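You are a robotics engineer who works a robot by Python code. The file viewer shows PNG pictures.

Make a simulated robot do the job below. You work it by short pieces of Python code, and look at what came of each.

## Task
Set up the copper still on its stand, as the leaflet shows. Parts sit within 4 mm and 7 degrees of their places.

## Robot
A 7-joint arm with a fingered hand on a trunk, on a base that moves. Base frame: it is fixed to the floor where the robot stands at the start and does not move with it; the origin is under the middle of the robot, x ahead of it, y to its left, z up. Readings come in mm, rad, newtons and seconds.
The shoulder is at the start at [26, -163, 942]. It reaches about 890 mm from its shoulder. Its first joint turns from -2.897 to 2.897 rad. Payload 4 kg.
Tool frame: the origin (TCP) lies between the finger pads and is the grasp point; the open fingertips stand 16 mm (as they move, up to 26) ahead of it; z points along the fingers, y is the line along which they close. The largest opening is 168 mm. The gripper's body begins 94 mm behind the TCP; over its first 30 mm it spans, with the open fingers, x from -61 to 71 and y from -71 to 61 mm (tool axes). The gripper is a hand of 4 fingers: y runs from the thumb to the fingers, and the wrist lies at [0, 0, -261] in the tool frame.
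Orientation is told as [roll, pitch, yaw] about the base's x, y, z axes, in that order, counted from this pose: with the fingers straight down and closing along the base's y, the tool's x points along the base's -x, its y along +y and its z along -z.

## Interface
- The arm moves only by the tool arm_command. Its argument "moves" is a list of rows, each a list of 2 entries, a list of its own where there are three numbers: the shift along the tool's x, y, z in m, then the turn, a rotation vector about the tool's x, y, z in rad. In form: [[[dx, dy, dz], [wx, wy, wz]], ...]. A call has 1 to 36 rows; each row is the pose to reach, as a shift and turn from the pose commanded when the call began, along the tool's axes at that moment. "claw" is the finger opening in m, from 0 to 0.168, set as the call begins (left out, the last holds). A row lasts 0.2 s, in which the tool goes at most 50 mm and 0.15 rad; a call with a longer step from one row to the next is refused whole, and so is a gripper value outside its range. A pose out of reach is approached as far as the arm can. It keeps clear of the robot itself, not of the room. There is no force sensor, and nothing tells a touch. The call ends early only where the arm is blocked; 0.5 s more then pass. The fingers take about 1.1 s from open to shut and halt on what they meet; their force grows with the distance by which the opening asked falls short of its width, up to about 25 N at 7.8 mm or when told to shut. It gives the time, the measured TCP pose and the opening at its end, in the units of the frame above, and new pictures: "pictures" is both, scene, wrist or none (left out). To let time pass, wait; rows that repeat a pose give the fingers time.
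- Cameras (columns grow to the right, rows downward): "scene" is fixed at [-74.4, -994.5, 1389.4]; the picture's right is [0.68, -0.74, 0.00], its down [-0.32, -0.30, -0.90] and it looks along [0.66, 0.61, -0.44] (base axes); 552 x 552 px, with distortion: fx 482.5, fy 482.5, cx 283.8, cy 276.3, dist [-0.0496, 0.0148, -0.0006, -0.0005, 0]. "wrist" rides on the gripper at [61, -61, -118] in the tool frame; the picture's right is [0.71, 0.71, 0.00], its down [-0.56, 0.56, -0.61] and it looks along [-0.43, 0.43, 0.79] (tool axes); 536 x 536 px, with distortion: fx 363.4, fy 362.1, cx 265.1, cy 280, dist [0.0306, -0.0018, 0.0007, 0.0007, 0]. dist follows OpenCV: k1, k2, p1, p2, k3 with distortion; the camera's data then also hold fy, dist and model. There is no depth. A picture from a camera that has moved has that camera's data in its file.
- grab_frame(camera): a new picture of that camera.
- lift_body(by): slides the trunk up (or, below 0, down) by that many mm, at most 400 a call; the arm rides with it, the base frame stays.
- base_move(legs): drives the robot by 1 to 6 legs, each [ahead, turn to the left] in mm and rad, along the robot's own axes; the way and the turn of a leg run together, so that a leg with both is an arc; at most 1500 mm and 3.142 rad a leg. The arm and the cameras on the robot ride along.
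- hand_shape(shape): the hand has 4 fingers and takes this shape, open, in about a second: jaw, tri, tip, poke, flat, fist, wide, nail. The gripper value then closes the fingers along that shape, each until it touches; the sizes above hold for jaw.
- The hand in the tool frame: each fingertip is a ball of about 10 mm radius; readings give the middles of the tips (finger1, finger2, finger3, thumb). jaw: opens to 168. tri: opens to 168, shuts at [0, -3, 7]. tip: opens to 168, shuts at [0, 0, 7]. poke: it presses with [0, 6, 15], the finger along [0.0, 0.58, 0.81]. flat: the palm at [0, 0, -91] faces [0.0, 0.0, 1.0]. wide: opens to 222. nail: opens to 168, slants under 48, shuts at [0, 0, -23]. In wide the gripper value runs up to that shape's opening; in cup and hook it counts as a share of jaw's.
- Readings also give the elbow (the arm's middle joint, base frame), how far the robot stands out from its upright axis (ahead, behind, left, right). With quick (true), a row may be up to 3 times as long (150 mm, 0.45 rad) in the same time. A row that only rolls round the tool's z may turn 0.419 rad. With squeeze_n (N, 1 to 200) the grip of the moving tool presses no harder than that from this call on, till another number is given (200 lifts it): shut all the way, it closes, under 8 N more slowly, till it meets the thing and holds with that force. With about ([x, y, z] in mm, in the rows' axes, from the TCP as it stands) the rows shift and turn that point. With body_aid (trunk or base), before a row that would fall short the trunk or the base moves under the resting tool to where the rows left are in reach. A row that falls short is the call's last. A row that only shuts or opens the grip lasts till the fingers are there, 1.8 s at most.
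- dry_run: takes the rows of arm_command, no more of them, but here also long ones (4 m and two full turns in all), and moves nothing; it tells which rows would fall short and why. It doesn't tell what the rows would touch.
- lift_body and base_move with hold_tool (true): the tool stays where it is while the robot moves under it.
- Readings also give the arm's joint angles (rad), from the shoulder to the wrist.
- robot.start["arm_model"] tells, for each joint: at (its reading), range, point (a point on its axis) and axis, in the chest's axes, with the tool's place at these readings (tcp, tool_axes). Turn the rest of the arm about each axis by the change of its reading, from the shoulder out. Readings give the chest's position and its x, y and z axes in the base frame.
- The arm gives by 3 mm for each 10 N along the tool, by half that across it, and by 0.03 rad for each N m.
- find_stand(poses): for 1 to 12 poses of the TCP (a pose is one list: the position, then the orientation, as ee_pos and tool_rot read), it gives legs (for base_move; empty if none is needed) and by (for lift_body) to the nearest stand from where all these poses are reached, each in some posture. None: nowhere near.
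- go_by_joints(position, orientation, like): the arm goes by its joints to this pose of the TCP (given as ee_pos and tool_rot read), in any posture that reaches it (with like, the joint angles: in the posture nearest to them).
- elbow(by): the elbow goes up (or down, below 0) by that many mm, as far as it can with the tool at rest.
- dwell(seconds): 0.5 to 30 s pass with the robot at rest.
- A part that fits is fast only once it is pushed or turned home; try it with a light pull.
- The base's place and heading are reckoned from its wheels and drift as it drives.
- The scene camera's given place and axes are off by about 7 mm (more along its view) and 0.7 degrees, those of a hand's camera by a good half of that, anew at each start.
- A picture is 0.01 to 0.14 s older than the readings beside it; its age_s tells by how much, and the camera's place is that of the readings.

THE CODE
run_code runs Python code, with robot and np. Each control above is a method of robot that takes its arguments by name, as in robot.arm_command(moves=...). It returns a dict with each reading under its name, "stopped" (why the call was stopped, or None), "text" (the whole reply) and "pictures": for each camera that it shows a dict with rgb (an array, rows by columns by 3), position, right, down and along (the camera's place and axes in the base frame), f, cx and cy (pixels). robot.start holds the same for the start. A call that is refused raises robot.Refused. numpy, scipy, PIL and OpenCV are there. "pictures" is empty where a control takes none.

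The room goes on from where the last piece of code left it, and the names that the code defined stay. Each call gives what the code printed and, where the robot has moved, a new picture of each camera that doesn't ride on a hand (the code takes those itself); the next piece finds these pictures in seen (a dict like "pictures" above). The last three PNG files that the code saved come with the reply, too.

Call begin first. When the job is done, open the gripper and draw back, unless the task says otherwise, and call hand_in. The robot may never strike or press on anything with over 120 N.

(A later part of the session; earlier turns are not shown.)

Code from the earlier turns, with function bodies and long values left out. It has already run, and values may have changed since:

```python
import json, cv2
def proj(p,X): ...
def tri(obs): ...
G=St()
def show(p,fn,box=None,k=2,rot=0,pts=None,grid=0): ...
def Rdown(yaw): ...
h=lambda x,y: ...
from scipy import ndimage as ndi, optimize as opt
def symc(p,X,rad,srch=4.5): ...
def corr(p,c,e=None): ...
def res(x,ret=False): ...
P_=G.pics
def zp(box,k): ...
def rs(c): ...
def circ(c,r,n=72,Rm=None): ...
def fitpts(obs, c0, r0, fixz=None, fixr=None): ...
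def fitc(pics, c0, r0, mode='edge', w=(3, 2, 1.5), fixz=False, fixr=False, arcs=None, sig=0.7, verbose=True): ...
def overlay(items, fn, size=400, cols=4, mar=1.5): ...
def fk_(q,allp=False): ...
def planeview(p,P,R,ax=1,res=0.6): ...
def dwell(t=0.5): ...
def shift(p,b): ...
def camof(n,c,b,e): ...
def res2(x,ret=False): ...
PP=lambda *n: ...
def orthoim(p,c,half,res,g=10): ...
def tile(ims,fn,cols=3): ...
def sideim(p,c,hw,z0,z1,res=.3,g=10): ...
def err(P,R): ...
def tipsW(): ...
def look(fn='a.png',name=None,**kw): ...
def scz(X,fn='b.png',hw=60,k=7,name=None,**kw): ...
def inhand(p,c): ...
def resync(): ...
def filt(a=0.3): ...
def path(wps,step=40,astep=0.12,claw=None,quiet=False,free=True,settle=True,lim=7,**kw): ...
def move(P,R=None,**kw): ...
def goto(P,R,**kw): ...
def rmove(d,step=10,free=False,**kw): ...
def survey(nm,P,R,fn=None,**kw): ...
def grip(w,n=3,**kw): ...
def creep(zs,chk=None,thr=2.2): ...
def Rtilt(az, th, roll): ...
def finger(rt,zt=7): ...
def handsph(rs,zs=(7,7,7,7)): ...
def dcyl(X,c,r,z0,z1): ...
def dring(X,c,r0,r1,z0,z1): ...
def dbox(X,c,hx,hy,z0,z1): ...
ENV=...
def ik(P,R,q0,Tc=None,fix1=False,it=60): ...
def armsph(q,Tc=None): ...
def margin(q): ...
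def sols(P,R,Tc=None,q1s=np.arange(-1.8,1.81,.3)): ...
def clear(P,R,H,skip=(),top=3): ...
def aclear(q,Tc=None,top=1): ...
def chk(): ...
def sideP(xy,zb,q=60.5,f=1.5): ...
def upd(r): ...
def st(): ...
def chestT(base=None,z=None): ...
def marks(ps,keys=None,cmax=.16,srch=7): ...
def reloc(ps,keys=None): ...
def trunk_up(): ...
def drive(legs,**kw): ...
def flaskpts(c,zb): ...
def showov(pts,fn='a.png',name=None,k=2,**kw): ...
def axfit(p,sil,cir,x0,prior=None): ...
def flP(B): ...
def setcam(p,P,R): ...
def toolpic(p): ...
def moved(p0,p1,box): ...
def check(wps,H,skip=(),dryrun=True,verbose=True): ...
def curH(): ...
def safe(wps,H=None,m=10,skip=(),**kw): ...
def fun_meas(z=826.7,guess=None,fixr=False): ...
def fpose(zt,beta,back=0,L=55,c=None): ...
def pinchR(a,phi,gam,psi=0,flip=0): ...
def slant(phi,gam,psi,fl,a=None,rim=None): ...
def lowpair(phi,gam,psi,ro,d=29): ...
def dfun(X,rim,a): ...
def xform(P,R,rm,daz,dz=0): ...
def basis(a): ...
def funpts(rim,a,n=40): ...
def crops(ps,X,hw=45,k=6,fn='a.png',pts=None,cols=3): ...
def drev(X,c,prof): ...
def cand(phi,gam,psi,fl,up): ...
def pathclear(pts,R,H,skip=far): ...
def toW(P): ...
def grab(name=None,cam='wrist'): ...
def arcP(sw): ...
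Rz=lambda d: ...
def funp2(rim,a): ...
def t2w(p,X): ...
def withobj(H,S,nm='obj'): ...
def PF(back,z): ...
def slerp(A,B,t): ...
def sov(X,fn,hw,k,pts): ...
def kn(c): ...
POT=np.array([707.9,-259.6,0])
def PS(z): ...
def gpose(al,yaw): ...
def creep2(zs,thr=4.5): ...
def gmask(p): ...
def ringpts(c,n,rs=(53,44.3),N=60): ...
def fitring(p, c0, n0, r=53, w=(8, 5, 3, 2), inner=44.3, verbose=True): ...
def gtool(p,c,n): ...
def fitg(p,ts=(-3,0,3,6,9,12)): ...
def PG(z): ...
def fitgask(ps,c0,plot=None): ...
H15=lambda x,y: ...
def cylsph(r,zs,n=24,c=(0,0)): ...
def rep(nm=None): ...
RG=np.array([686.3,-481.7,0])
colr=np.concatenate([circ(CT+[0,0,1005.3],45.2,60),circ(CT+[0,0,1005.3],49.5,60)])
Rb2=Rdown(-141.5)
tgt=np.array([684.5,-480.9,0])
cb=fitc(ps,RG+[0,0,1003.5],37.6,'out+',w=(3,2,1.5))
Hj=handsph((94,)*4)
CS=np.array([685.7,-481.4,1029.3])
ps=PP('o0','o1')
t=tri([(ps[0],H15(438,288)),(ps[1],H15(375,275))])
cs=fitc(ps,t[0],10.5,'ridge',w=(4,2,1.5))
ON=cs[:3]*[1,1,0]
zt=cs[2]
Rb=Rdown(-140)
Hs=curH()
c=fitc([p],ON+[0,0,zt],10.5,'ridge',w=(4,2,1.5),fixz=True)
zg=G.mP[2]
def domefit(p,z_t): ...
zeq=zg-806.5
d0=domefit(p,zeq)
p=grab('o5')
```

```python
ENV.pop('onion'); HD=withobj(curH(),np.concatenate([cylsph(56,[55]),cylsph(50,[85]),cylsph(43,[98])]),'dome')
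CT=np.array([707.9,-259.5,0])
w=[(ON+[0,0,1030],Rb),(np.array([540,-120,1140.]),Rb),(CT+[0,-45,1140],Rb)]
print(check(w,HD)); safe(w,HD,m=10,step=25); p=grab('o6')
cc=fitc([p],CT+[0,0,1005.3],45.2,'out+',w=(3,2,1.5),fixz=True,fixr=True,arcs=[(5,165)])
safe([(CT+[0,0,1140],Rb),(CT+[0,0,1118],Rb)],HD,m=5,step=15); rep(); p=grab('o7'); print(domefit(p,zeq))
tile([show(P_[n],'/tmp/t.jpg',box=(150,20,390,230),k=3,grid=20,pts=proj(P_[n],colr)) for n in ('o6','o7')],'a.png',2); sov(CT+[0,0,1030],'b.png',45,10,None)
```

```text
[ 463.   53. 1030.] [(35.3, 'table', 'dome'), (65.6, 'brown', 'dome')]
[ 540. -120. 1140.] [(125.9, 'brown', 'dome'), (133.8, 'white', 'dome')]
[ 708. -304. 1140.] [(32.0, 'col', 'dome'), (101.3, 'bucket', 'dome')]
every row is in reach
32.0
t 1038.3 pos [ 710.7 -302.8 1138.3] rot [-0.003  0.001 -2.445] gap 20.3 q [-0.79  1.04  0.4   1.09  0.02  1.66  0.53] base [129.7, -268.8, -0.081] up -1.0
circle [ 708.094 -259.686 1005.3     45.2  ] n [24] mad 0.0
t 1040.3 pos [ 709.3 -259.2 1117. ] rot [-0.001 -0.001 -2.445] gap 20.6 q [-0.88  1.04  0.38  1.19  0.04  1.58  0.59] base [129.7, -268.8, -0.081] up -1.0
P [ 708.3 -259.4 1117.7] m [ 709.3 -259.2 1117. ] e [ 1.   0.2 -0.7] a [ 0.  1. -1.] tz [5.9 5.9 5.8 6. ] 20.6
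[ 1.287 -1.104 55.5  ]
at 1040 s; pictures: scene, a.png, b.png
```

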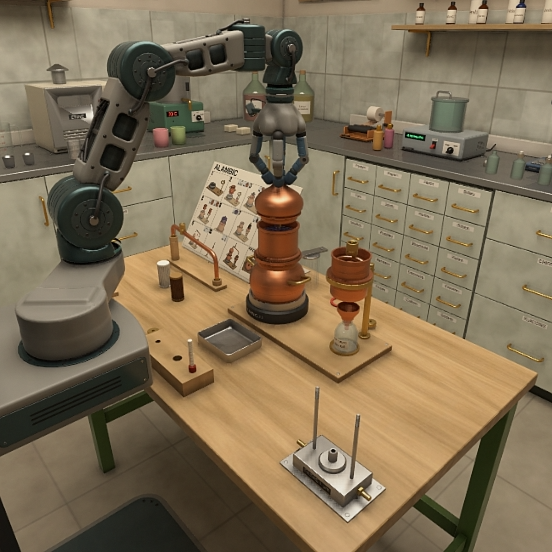

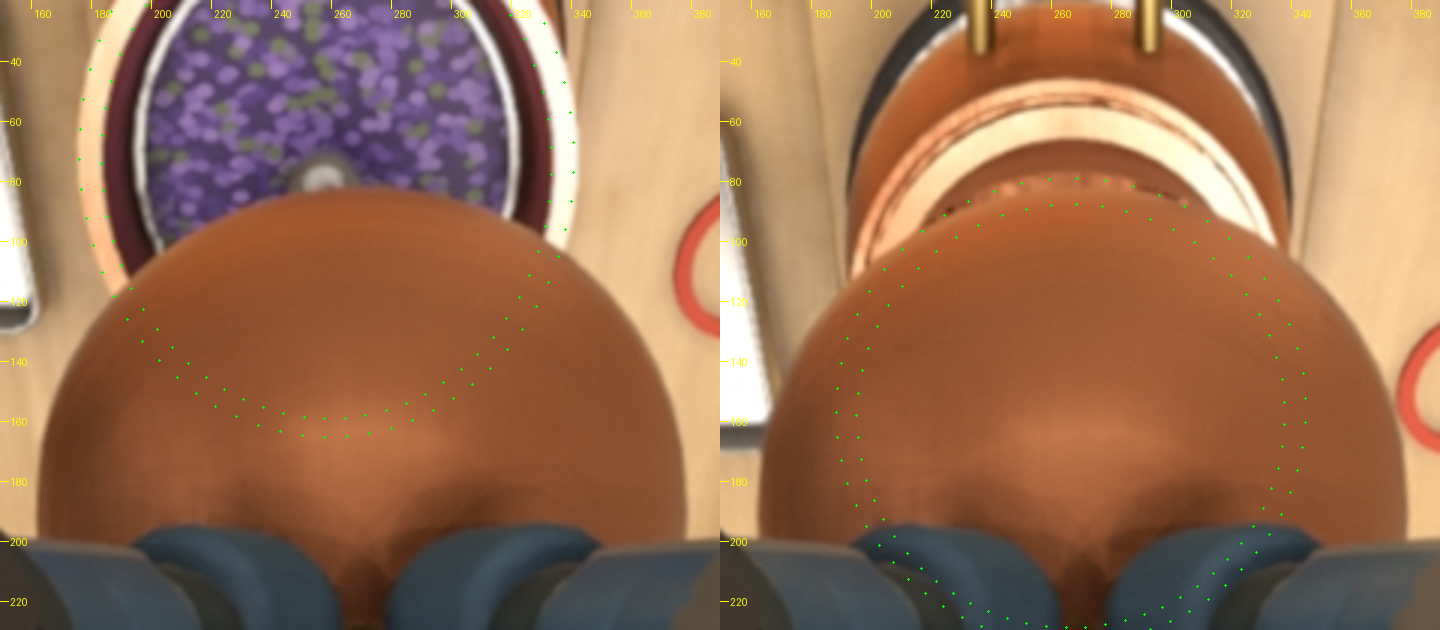

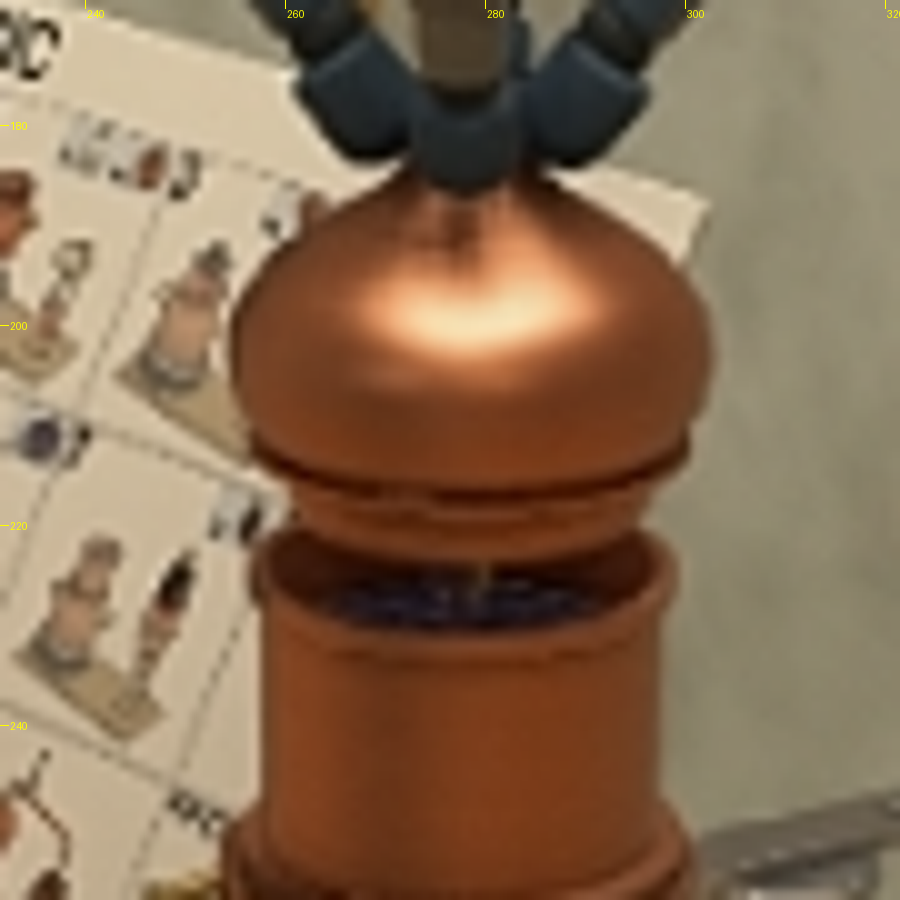

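```python
tgt=np.array([707.3,-260.0,0])
for z in (1108,1101,1096,1092,1089.5,1087.5,1085.5,1083.5):
    move(tgt+[0,0,z],Rb,step=4,free=False,quiet=True); e=rep()
    if e[2]>2.6: break
p=grab('o8'); print(domefit(p,zeq)); sov(CT+[0,0,1020],'b.png',45,10,None)
```

```text
P [ 707.3 -260.  1108. ] m [ 707.9 -259.7 1108. ] e [ 0.6  0.3 -0. ] a [ 2.  3. -1.] tz [5.9 5.9 5.8 6. ] 20.6
P [ 707.3 -260.  1101. ] m [ 706.4 -259.4 1100.8] e [-0.9  0.6 -0.2] a [ 3.  1. -1.] tz [5.9 5.9 5.8 6. ] 20.6
P [ 707.3 -260.  1096. ] m [ 705.7 -259.9 1095.3] e [-1.6  0.1 -0.7] a [ 3.  1. -1.] tz [5.9 5.9 5.8 6. ] 20.6
P [ 707.3 -260.  1092. ] m [ 707.2 -259.  1091.3] e [-0.1  1.  -0.7] a [ 3.  1. -1.] tz [5.9 5.9 5.8 6. ] 20.6
P [ 707.3 -260.  1089.5] m [ 707.2 -259.8 1089.8] e [-0.1  0.2  0.3] a [ 3.  1. -1.] tz [5.9 5.9 5.8 6. ] 20.1
P [ 707.3 -260.  1087.5] m [ 707.2 -259.8 1089.3] e [-0.1  0.2  1.8] a [ 3.  1. -1.] tz [5.9 5.9 5.8 6. ] 20.6
P [ 707.3 -260.  1085.5] m [ 707.2 -259.8 1088.7] e [-0.1  0.2  3.2] a [ 3. -2. -1.] tz [5.9 5.4 5.8 6. ] 20.9
[ 1.4   -1.181 55.505]
at 1050 s; pictures: scene, b.png
```

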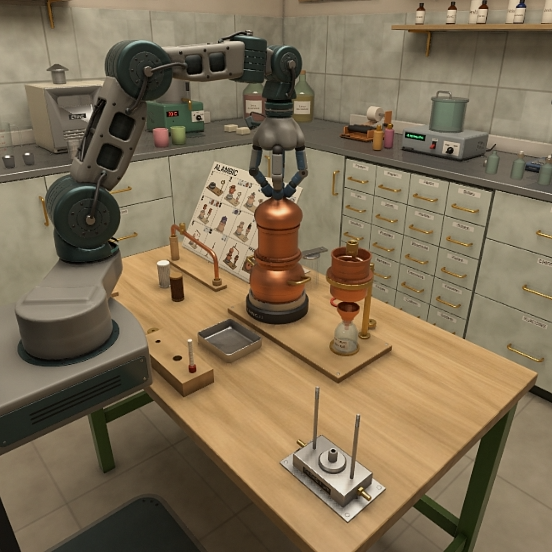

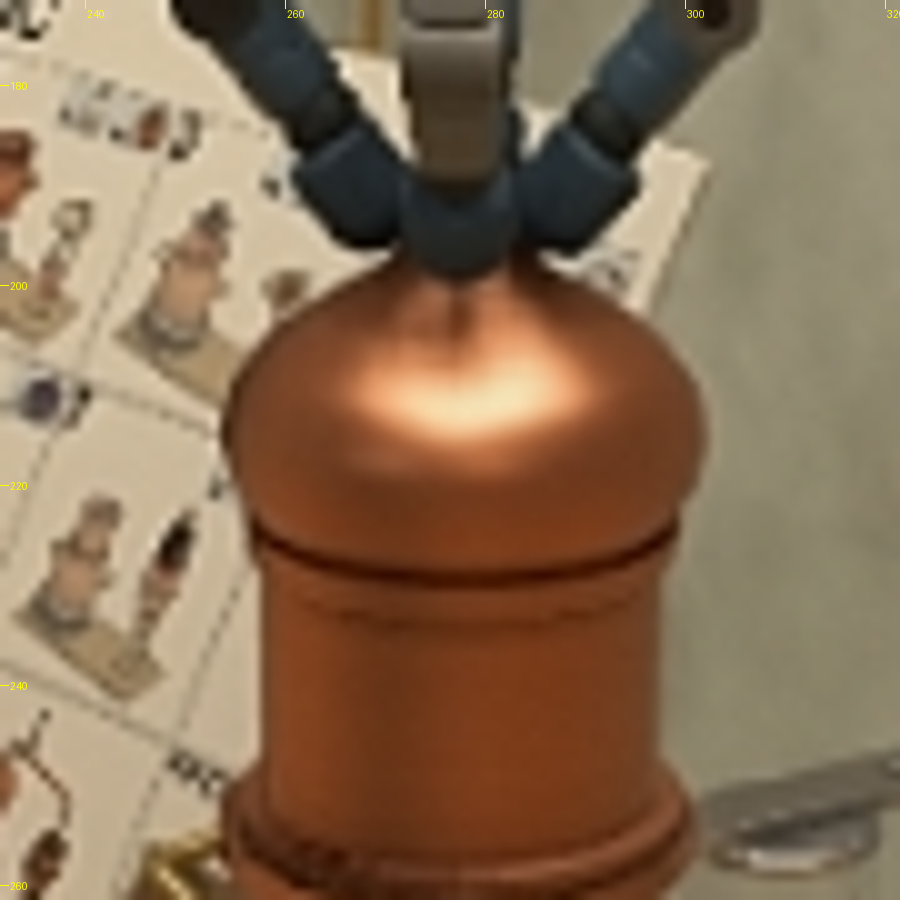

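```python
move(tgt+[0,0,1088],Rb,step=4,free=False,quiet=True); grip(52,3); rmove([0,0,40],step=10); grip(130,2); rmove([0,0,15],free=True); grab('p0')
ENV['dome']=lambda X:np.minimum(dcyl(X,POT,12,1000,1091),np.minimum(dcyl(X,POT,57,1005,1043),np.minimum(dcyl(X,POT,42,1005,1058),dcyl(X,POT,24,1005,1070))))
move(np.array([690,-255,1150.]),Rdown(-60)); grab('p1')
move(np.array([690,-275,1150.]),Rdown(20)); grab('p2')
ps=PP('p0','p1','p2'); marks(ps); cs=fitc(ps,POT+[0,0,1090.8],10.5,'ridge',w=(5,3,1.5)); DS=cs[:3].copy()
for p in ps: fitc([p],DS,10.5,'ridge',w=(5,3,1.5),fixz=True)
pk=crops(ps,DS,hw=35,k=6,pts=circ(DS,10.5,20))
print(np.linalg.norm((DS-CS)[:2]),DS-CS)
```

```text
gap 51.8 [[34.6, 0.4, 5.9], [0.3, 35.8, 7.3], [-35.2, -0.2, 6.4], [-0.4, -35.8, 5.9]] tcp [708.7, -258.6, 1082.7]
t 1054.2 pos [ 706.6 -260.  1128.7] rot [ 0.001  0.003 -2.445] gap 51.5 q [-0.83  0.98  0.33  1.23  0.04  1.58  0.6 ] base [129.7, -268.8, -0.081] up -1.0
gap 128.5 [[73.8, -0.2, 6.9], [0.3, 74.2, 6.6], [-74.7, -0.3, 6.3], [-0.4, -73.8, 5.5]] tcp [708.4, -258.9, 1123.9]
t 1056.8 pos [ 704.6 -259.2 1144. ] rot [ 0.005 -0.001 -2.445] gap 128.5 q [-0.82  0.98  0.34  1.15 -0.04  1.65  0.66] base [129.7, -268.8, -0.081] up -1.0
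t 1060.0 pos [ 690.  -255.5 1150.2] rot [ 0.004  0.001 -1.042] gap 128.5 q [-0.78  0.91  0.24  1.27  0.07  1.63 -0.82] base [129.7, -268.8, -0.081] up -1.0
t 1063.3 pos [ 690.3 -274.3 1150.4] rot [-0.     0.004  0.345] gap 128.5 q [-0.64  0.8   0.19  1.33 -0.04  1.62 -2.12] base [129.7, -268.8, -0.081] up -1.0
nut2 [-1.1  0.6] 0.01 | 
s1 [-0.6 -0.6] 0.05 | nut2 [0.6 0. ] 0.01 | 
s1 [-1.2  0.3] 0.03 | 
circle [ 707.965 -260.594 1091.498   10.535] n [45, 90, 90] mad 0.03
circle [ 706.683 -259.973 1091.498   10.575] n [90] mad 0.01
circle [ 708.036 -260.596 1091.498   10.553] n [90] mad 0.0
circle [ 707.957 -260.631 1091.498   10.518] n [90] mad 0.0
221.92597196083906 [ 22.265 220.806  62.198]
at 1063 s; pictures: scene, a.png
```

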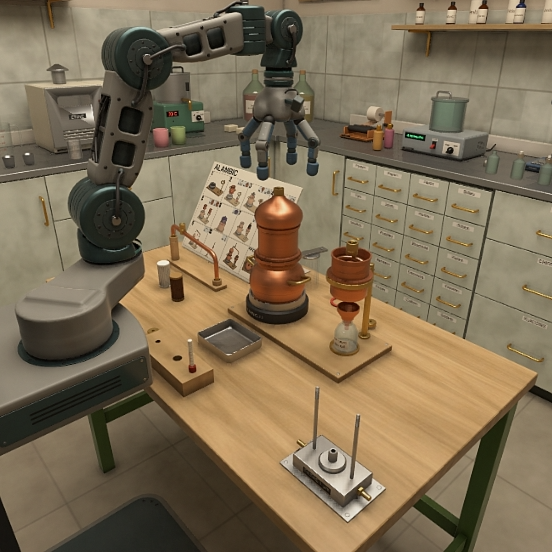

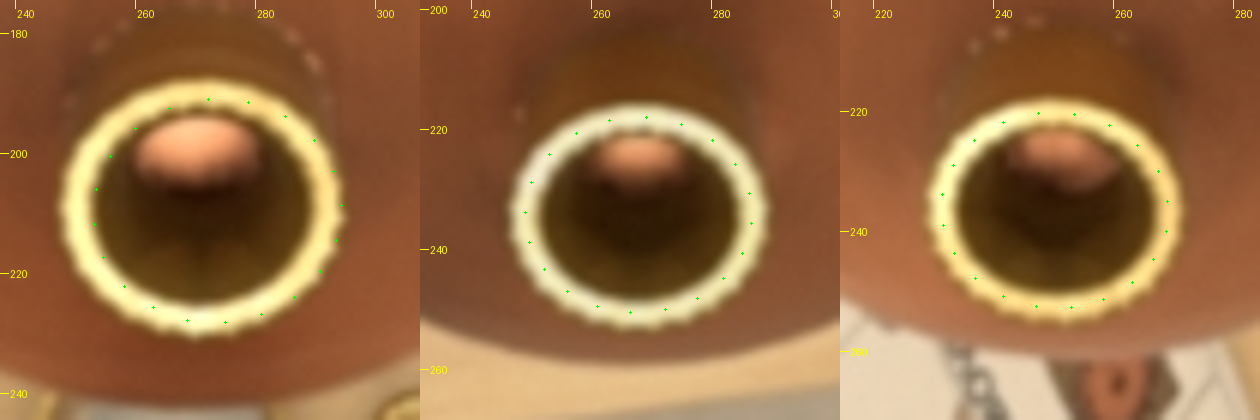

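```python
DS=np.array([707.5,-260.4,1091.]); grip(168,1); Hj=handsph((94,)*4)
safe([(np.array([620,-150,1170.]),Rdown(-20)),(np.array([620,20,1060.]),Rdown(-50)),(np.array([630,75,980.]),Rdown(-50))],Hj,m=15); look('a.png','n0',k=2)
safe([(np.array([660,110,1000.]),Rdown(-110))],Hj,m=15); look('b.png','n1',k=2)
safe([(np.array([660,60,1000.]),Rdown(-50)),(np.array([660,20,1000.]),Rdown(15))],Hj,m=15); look('c.png','n2',k=2)
```

```text
gap 167.8 [[94.3, -0.4, 7.2], [0.4, 94.3, 7.2], [-94.3, -0.3, 7.4], [-0.2, -93.9, 6.5]] tcp [692.1, -273.1, 1145.6]
t 1068.0 pos [629.7  74.9 979.9] rot [ 0.003 -0.006 -0.87 ] gap 167.8 q [-1.29  0.72  0.48  1.52  0.01  1.13 -0.23] base [129.7, -268.8, -0.081] up -1.0
t 1070.7 pos [658.3 110.1 998.9] rot [ 0.002 -0.001 -1.918] gap 167.8 q [-1.29  0.7   0.64  1.19  0.01  1.31  0.85] base [129.7, -268.8, -0.081] up -1.0
t 1075.4 pos [659.3  19.5 998.4] rot [0.003 0.003 0.264] gap 167.8 q [-1.09  0.62  0.4   1.57 -0.01  1.18 -1.44] base [129.7, -268.8, -0.081] up -1.0
at 1075 s; pictures: scene, a.png, b.png, c.png
```

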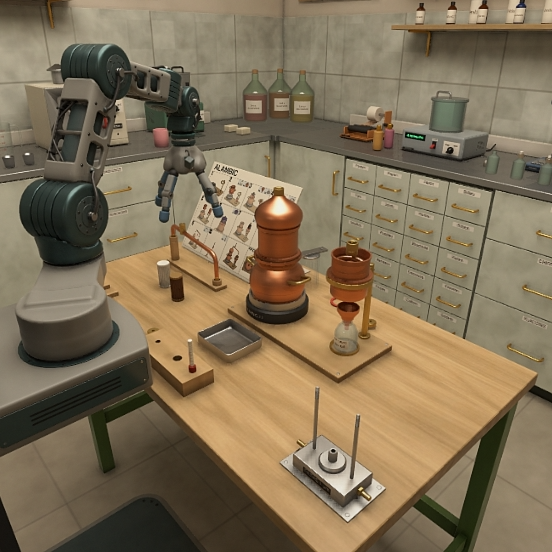

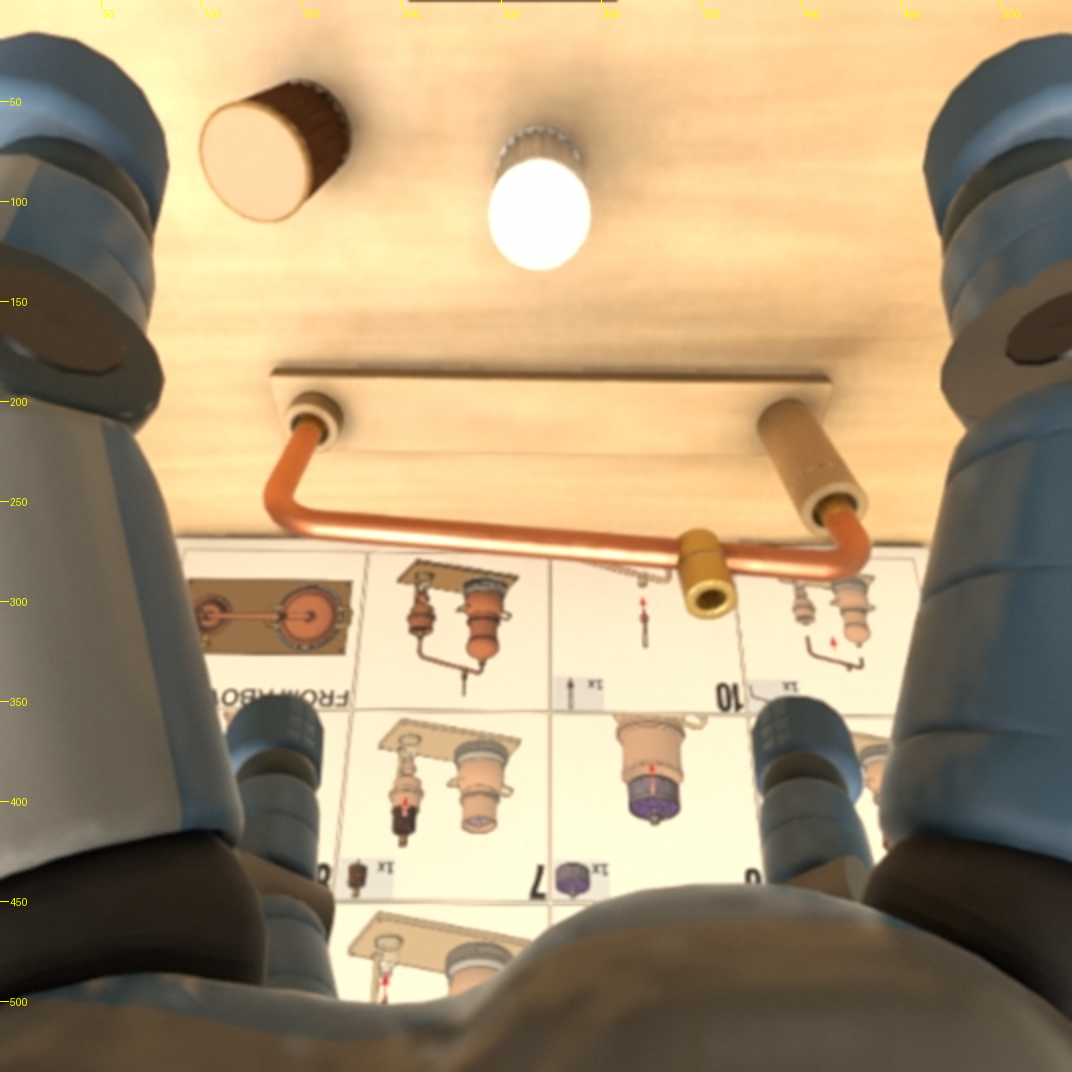

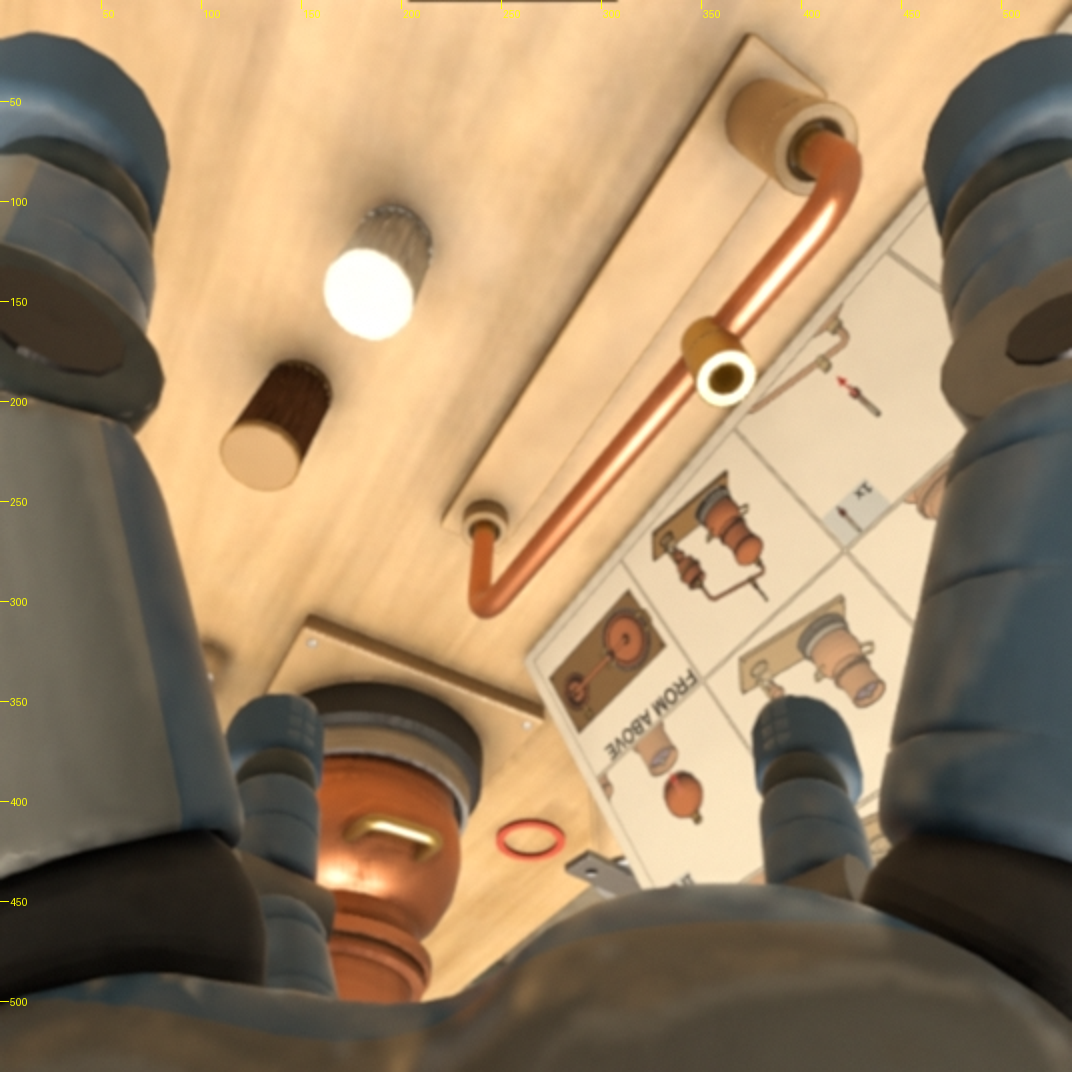

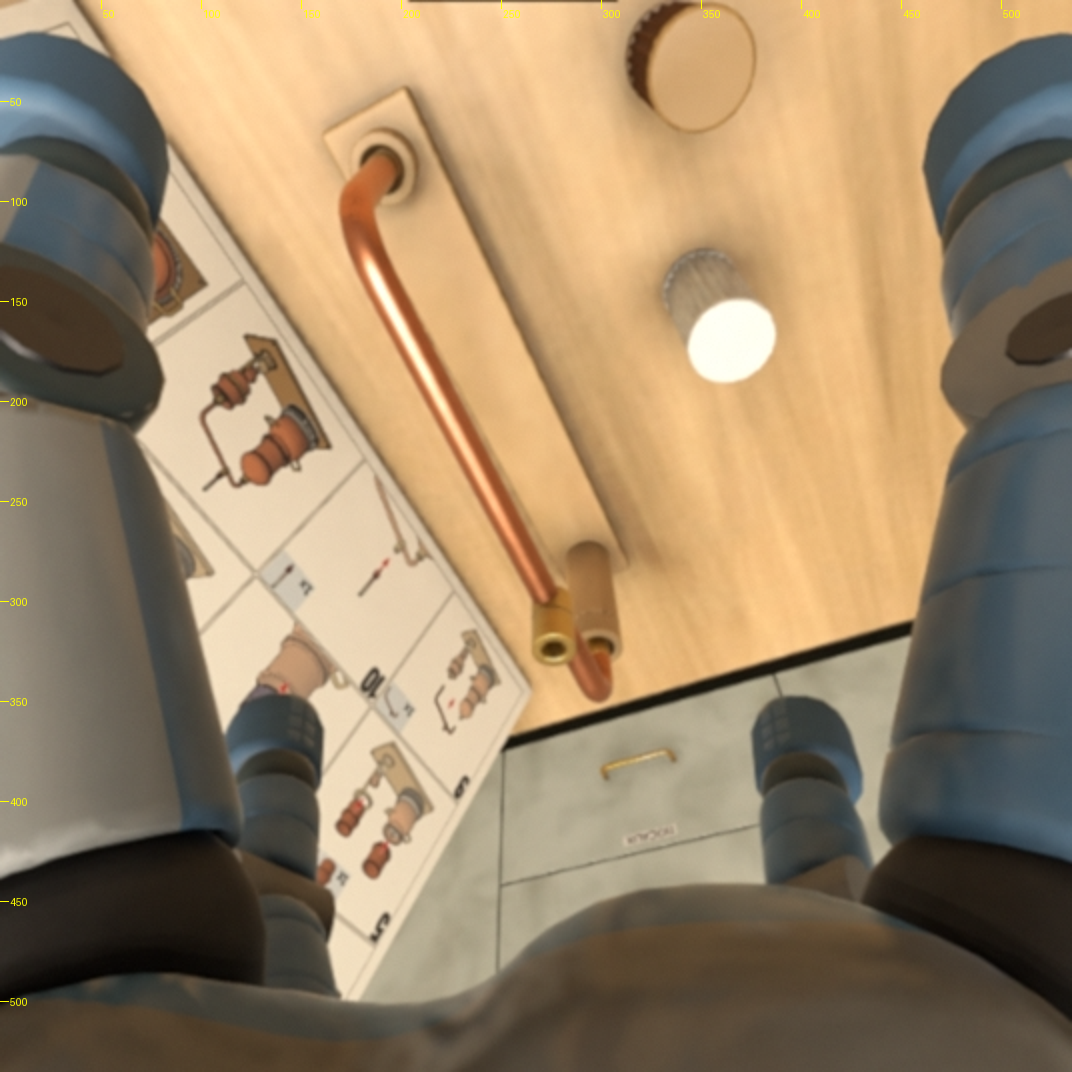

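```python
ps=PP('n0','n1','n2')
ts_=tri([(ps[0],h(710,598)),(ps[1],h(726,377)),(ps[2],h(553,648))]); print('sock',ts_)
pa=tri([(ps[0],h(836,507)),(ps[1],h(816,146)),(ps[2],h(600,645))]); print('post',pa)
pb=tri([(ps[0],h(313,426)),(ps[1],h(485,523)),(ps[2],h(384,167))]); print('cup',pb)
csk=fitc(ps,ts_[0],7.3,'ridge',w=(3,2,1.5))
def pipecurve(A,B,zA,zB,rf,za0,zb0,n=1.0):
    # A,B xy of legs; zA,zB corner heights; returns points
    C0=np.array([A[0],A[1],za0]);C1=np.array([A[0],A[1],zA]);C2=np.array([B[0],B[1],zB]);C3=np.array([B[0],B[1],zb0])
    def fil(P0,P1,P2):
        u=(P0-P1)/np.linalg.norm(P0-P1);v=(P2-P1)/np.linalg.norm(P2-P1); a=P1+u*rf;b=P1+v*rf; t=np.linspace(0,1,8)[:,None]; w_=np.sin(np.arccos(u@v)/2)
        return ((1-t)**2*a+2*w_*t*(1-t)*P1+t**2*b)/((1-t)**2+2*w_*t*(1-t)+t**2)
    f1=fil(C0,C1,C2);f2=fil(C1,C2,C3)
    return np.concatenate([np.linspace(C0,f1[0],6)[:-1],f1,np.linspace(f1[-1],f2[0],42)[1:-1],f2,np.linspace(f2[-1],C3,14)[1:]])
def tubeedges(p,X,r,W):
    im=cv2.GaussianBlur(p['rgb'].astype(np.float32),(0,0),0.6); red=(im[...,0]-im[...,1])/(im[...,0]+20)
    C=proj(p,X); T=np.gradient(C,axis=0); Nn=np.stack([T[:,1],-T[:,0]],1); Nn/=np.linalg.norm(Nn,axis=1)[:,None]+1e-9
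    rp=r*p['f']/((X-p['position'])@p['along']); out=[]
    for sg in (1,-1):
        ts=np.arange(-W-.5,W+.51,.25); off=sg*(rp[:,None]+ts[None]); S=C[:,None]+off[...,None]*Nn[:,None]
        V=ndi.map_coordinates(red,[S[...,1],S[...,0]],order=1,mode='nearest'); D=-np.gradient(V,axis=1); ii=D.argmax(1)
        ok=(ii>0)&(ii<len(ts)-1)&(D.max(1)>0.004); out.append((off[np.arange(len(X)),ii],ok))
    ok=out[0][1]&out[1][1]&(C>5).all(1)&(C<530).all(1)
    return C+((out[0][0]+out[1][0])/2)[:,None]*Nn,Nn,ok,(out[0][0]-out[1][0])/2/rp*r
x=np.array([*pa[0][:2],*pb[0][:2],897,858,18.])
for W in (7,4,2.5,2):
    cur=lambda y:pipecurve(y[:2],y[2:4],y[4],y[5],y[6],pa[0][2]+6,pb[0][2]+8)
    D=[tubeedges(p,cur(x),6,W) for p in ps]
    o=opt.least_squares(lambda y:np.concatenate([((proj(p,cur(y))-E)*Nn).sum(1)[ok] for p,(E,Nn,ok,_) in zip(ps,D)]),x,loss='cauchy',f_scale=.5); x=o.x
    print(x.round(1),[int(d[2].sum()) for d in D],np.median(abs(o.fun)).round(2),[np.median(d[3][d[2]]).round(1) for d in D])
PX=x.copy(); print('L',np.linalg.norm(x[:2]-x[2:4]),np.degrees(np.arctan2(*(x[:2]-x[2:4])[::-1])))
tile([show(p,'/tmp/t.jpg',box=b,k=2.2,pts=proj(p,cur(x))) for p,b in zip(ps,[(110,100,450,440),(130,0,470,340),(100,30,440,370)])],'a.png',2)
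```

```text
sock (array([713.486, 128.214, 906.664]), array([0.492, 0.328, 0.243]))
post (array([718.18 , 188.737, 850.564]), array([0.694, 0.716, 1.391]))
cup (array([698.294, -35.81 , 783.78 ]), array([1.637, 1.371, 0.463]))
circle [713.486 128.051 906.684   7.   ] n [63, 90, 65] mad 0.25
[719.1 187.6 697.8 -36.1 890.6 860.1  18.1] [64, 61, 55] 0.45 [np.float64(5.6), np.float64(5.4), np.float64(5.7)]
[718.  187.5 697.6 -36.  892.4 863.8  20.2] [52, 60, 56] 0.22 [np.float64(5.8), np.float64(5.4), np.float64(5.6)]
[717.7 187.8 697.3 -35.9 892.9 865.3  21.2] [69, 59, 51] 0.18 [np.float64(5.7), np.float64(5.4), np.float64(5.5)]
[717.6 187.8 697.4 -36.  893.2 864.9  22.2] [70, 62, 49] 0.18 [np.float64(5.7), np.float64(5.3), np.float64(5.5)]
L 224.7781732716301 84.85898853440622
at 1075 s; pictures: a.png
```

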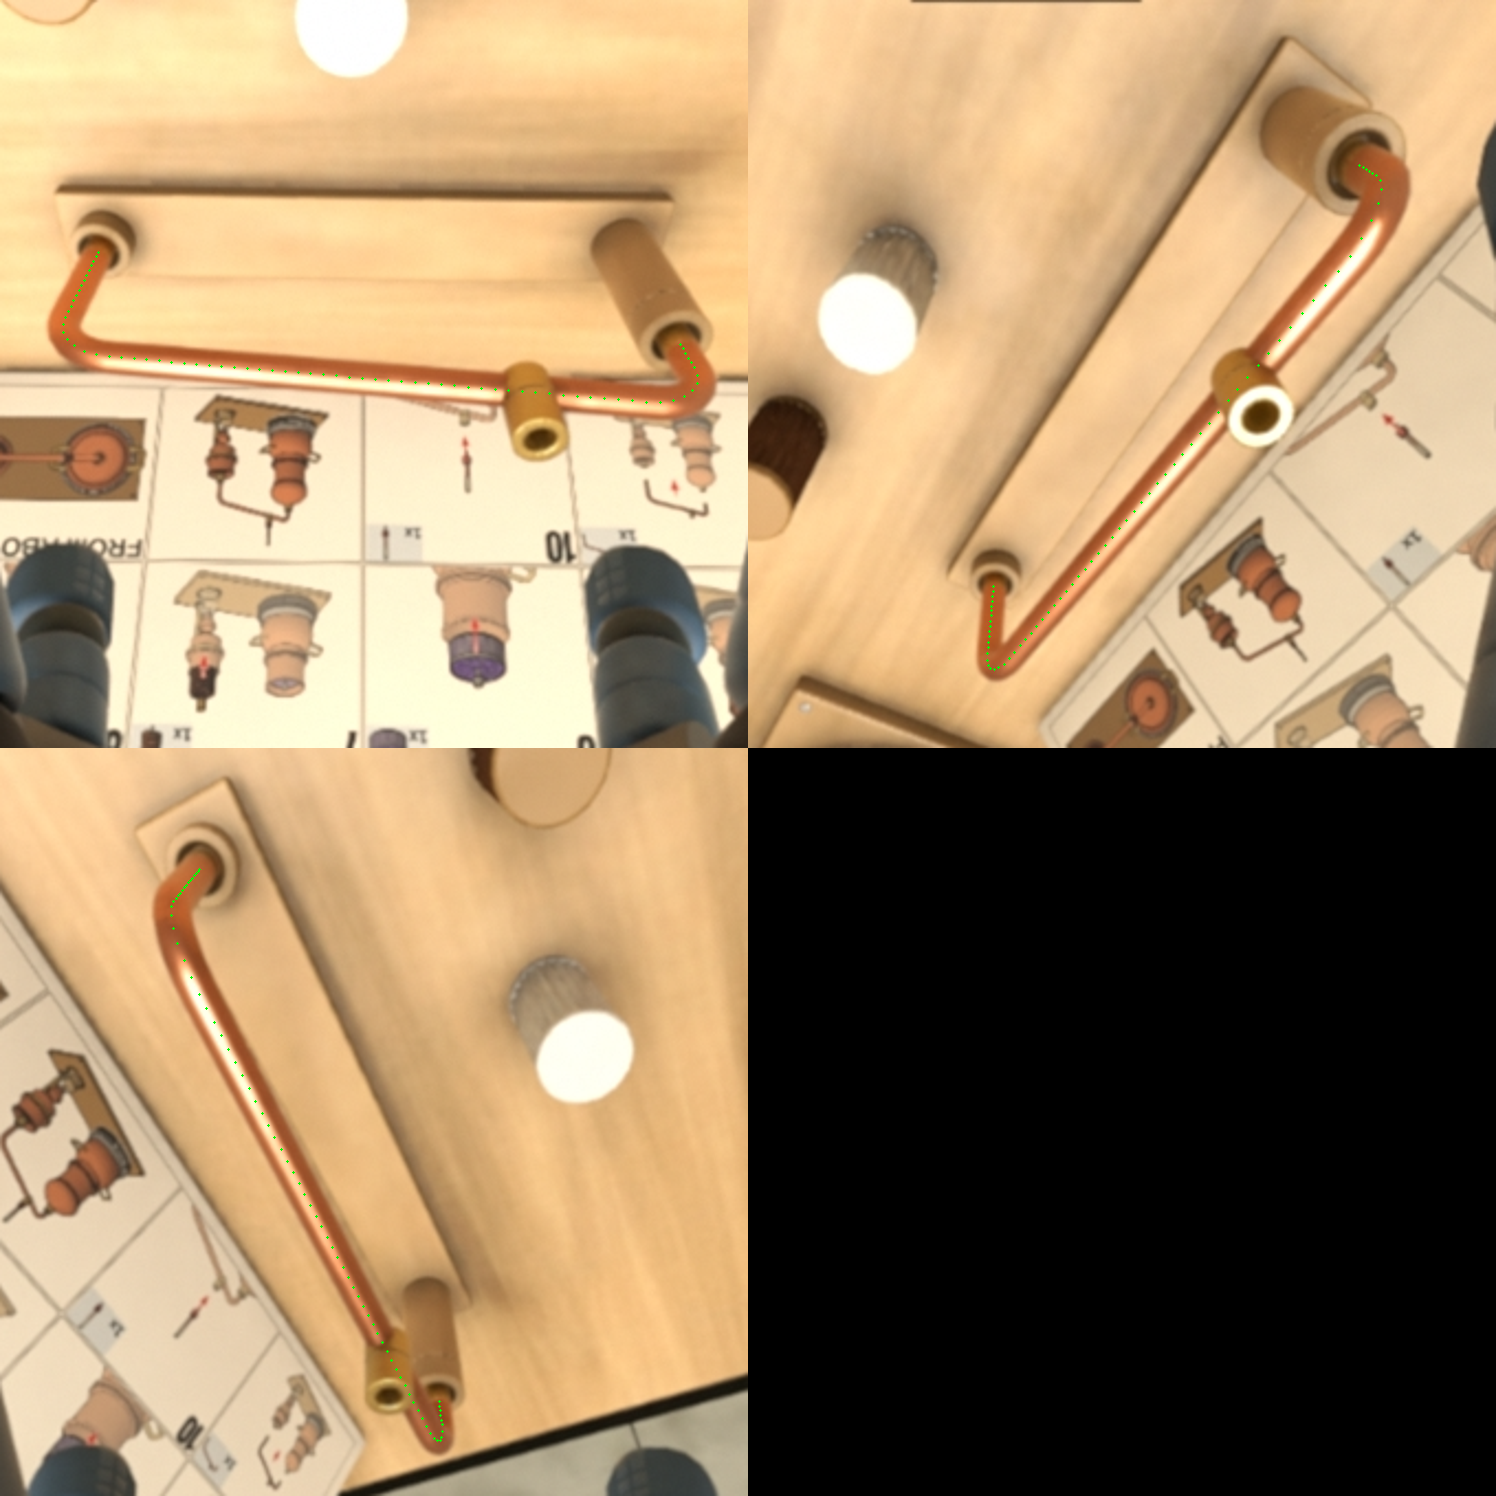

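```python
A_=np.array([PX[0]+.4,PX[1],PX[4]]);B_=np.array([PX[2]+.4,PX[3],PX[5]]); tt=(A_-B_)/np.linalg.norm(A_-B_)
dn=np.array([0,0,-1.]); dn=dn-(dn@tt)*tt; dn/=np.linalg.norm(dn); hx_=np.cross(tt,dn); hx_*=np.sign(hx_[0])
th=np.radians(22); zt_=np.cos(th)*dn+np.sin(th)*hx_; e2=np.cross(tt,zt_)
Rp=np.stack([(tt+e2)/2**.5,(tt-e2)/2**.5,zt_],1); print(np.linalg.det(Rp),Rp.round(2))
GP=A_-110*tt; Pp=GP-5.3*zt_
PIPE=pipecurve(A_[:2],B_[:2],PX[4],PX[5],PX[6],836,772); SK=np.array([713.0,128.1,906.7])
def dpts(X,Y,r): return np.linalg.norm(X[:,None]-Y[None],axis=2).min(1)-r
ENV['pipe']=lambda X:np.minimum(np.minimum(dpts(X,PIPE,6),dcyl(X,SK,9.5,878,907)),dcyl(X,A_,13,764,851))
grip(54,2); Hs=curH()
w=[(np.array([660,60,1000.]),Rdown(-50)),(Pp-70*zt_,Rp),(Pp-30*zt_,Rp),(Pp,Rp)]
print(check(w,Hs)); safe(w[:3],Hs,m=10)
p=showov(np.concatenate([PIPE,circ(SK,7,12)]),name='n3')
```

```text
0.9999999999999996 [[-0.59  0.71  0.38]
 [ 0.79  0.61  0.08]
 [-0.17  0.35 -0.92]]
gap 53.5 [[37.0, -0.4, 6.8], [0.2, 36.3, 7.1], [-36.0, -0.8, 6.7], [-1.0, -36.4, 7.7]] tcp [661.7, 20.8, 993.7]
[ 660.   60. 1000.] [(49.9, 'leaf', 'f2'), (100.6, 'pipe', 'f1')]
[679.  73. 949.] [(42.3, 'pipe', 'f1'), (71.8, 'leaf', 'f2')]
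[695.  76. 912.] [(13.2, 'pipe', 'f1'), (56.9, 'leaf', 'f2')]
[706.  79. 884.] [(8.6, 'pipe', 'f2'), (45.7, 'leaf', 'f2')]
every row is in reach
8.6
t 1081.7 pos [695.   76.8 911.8] rot [ 0.364 -0.176 -0.931] gap 53.1 q [-1.43  0.89  0.55  1.75  0.1   0.45 -0.28] base [129.7, -268.8, -0.081] up -1.0
at 1082 s; pictures: scene, a.png
```

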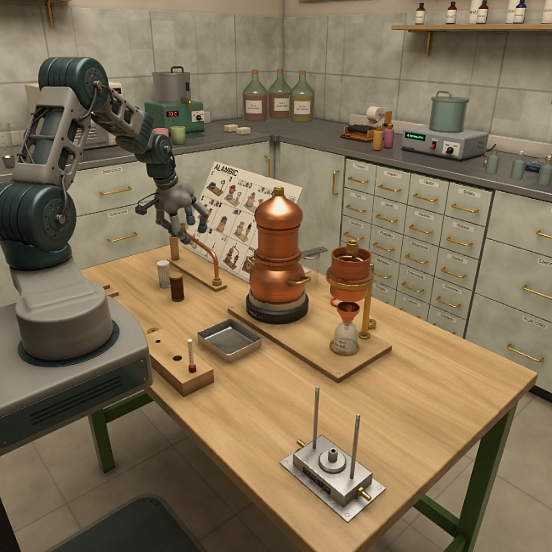

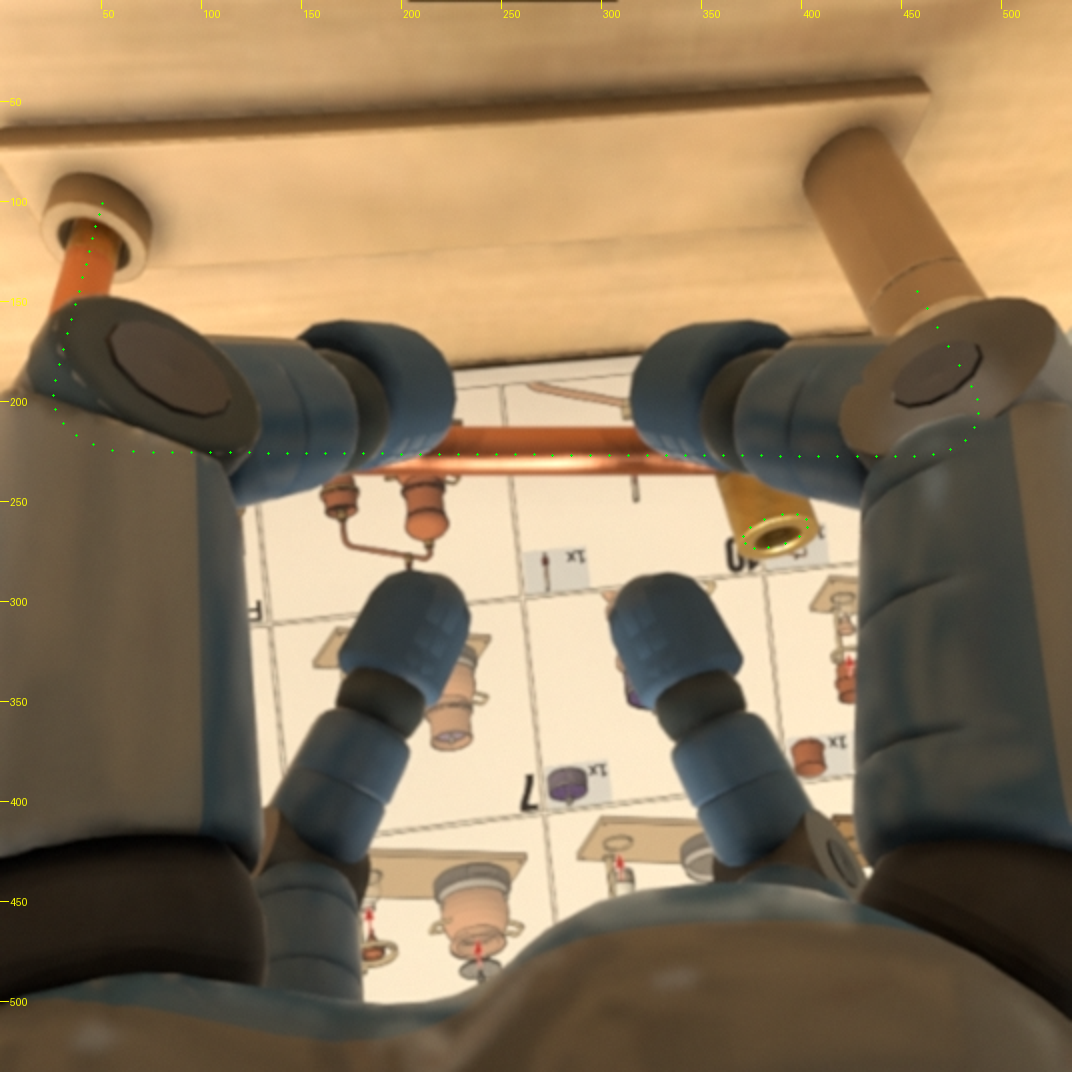

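```python
path([(Pp+[-.4,0,-.3],Rp)],step=8); rep(); p=grab('n4')
grip(28,2); grab('n5'); grip(0,4,squeeze_n=20); dwell(); rep(); print(G.r['fingertips']); p=grab('n6')
tile([show(P_[n],'/tmp/t.jpg',box=(0,60,536,340),k=2.2,pts=proj(P_[n],np.concatenate([PIPE,circ(SK,7,12)]))) for n in ('n4','n6')],'a.png',1)
sov(GP+[0,0,-20],'b.png',45,10,None)
```

```text
t 1083.4 pos [706.7  78.8 883.4] rot [ 0.361 -0.176 -0.932] gap 53.1 q [-1.4   0.86  0.64  1.72  0.1   0.4  -0.28] base [129.7, -268.8, -0.081] up -1.0
P [706.1  78.8 883.9] m [706.7  78.8 883.4] e [ 0.6  0.1 -0.5] a [-2.  2. -0.] tz [6.8 6.6 6.7 7.7] 53.1
gap 27.5 [[23.8, -0.1, 6.7], [-0.3, 24.3, 6.6], [-24.0, 0.4, 6.7], [-0.3, -23.7, 7.0]] tcp [709.3, 79.9, 878.7]
gap 20.3 [[16.6, -0.3, 6.0], [0.6, 18.6, 6.1], [-17.5, 0.2, 5.7], [-0.5, -16.9, 5.7]] tcp [709.4, 80.0, 878.3]
P [706.1  78.8 883.9] m [706.8  78.8 883. ] e [ 0.7  0.1 -0.9] a [-1. -1. -1.] tz [6.  6.1 5.7 5.7] 20.3
[[16.6, -0.3, 6.0], [0.6, 18.6, 6.1], [-17.5, 0.2, 5.7], [-0.5, -16.9, 5.7]]
at 1087 s; pictures: scene, a.png, b.png
```

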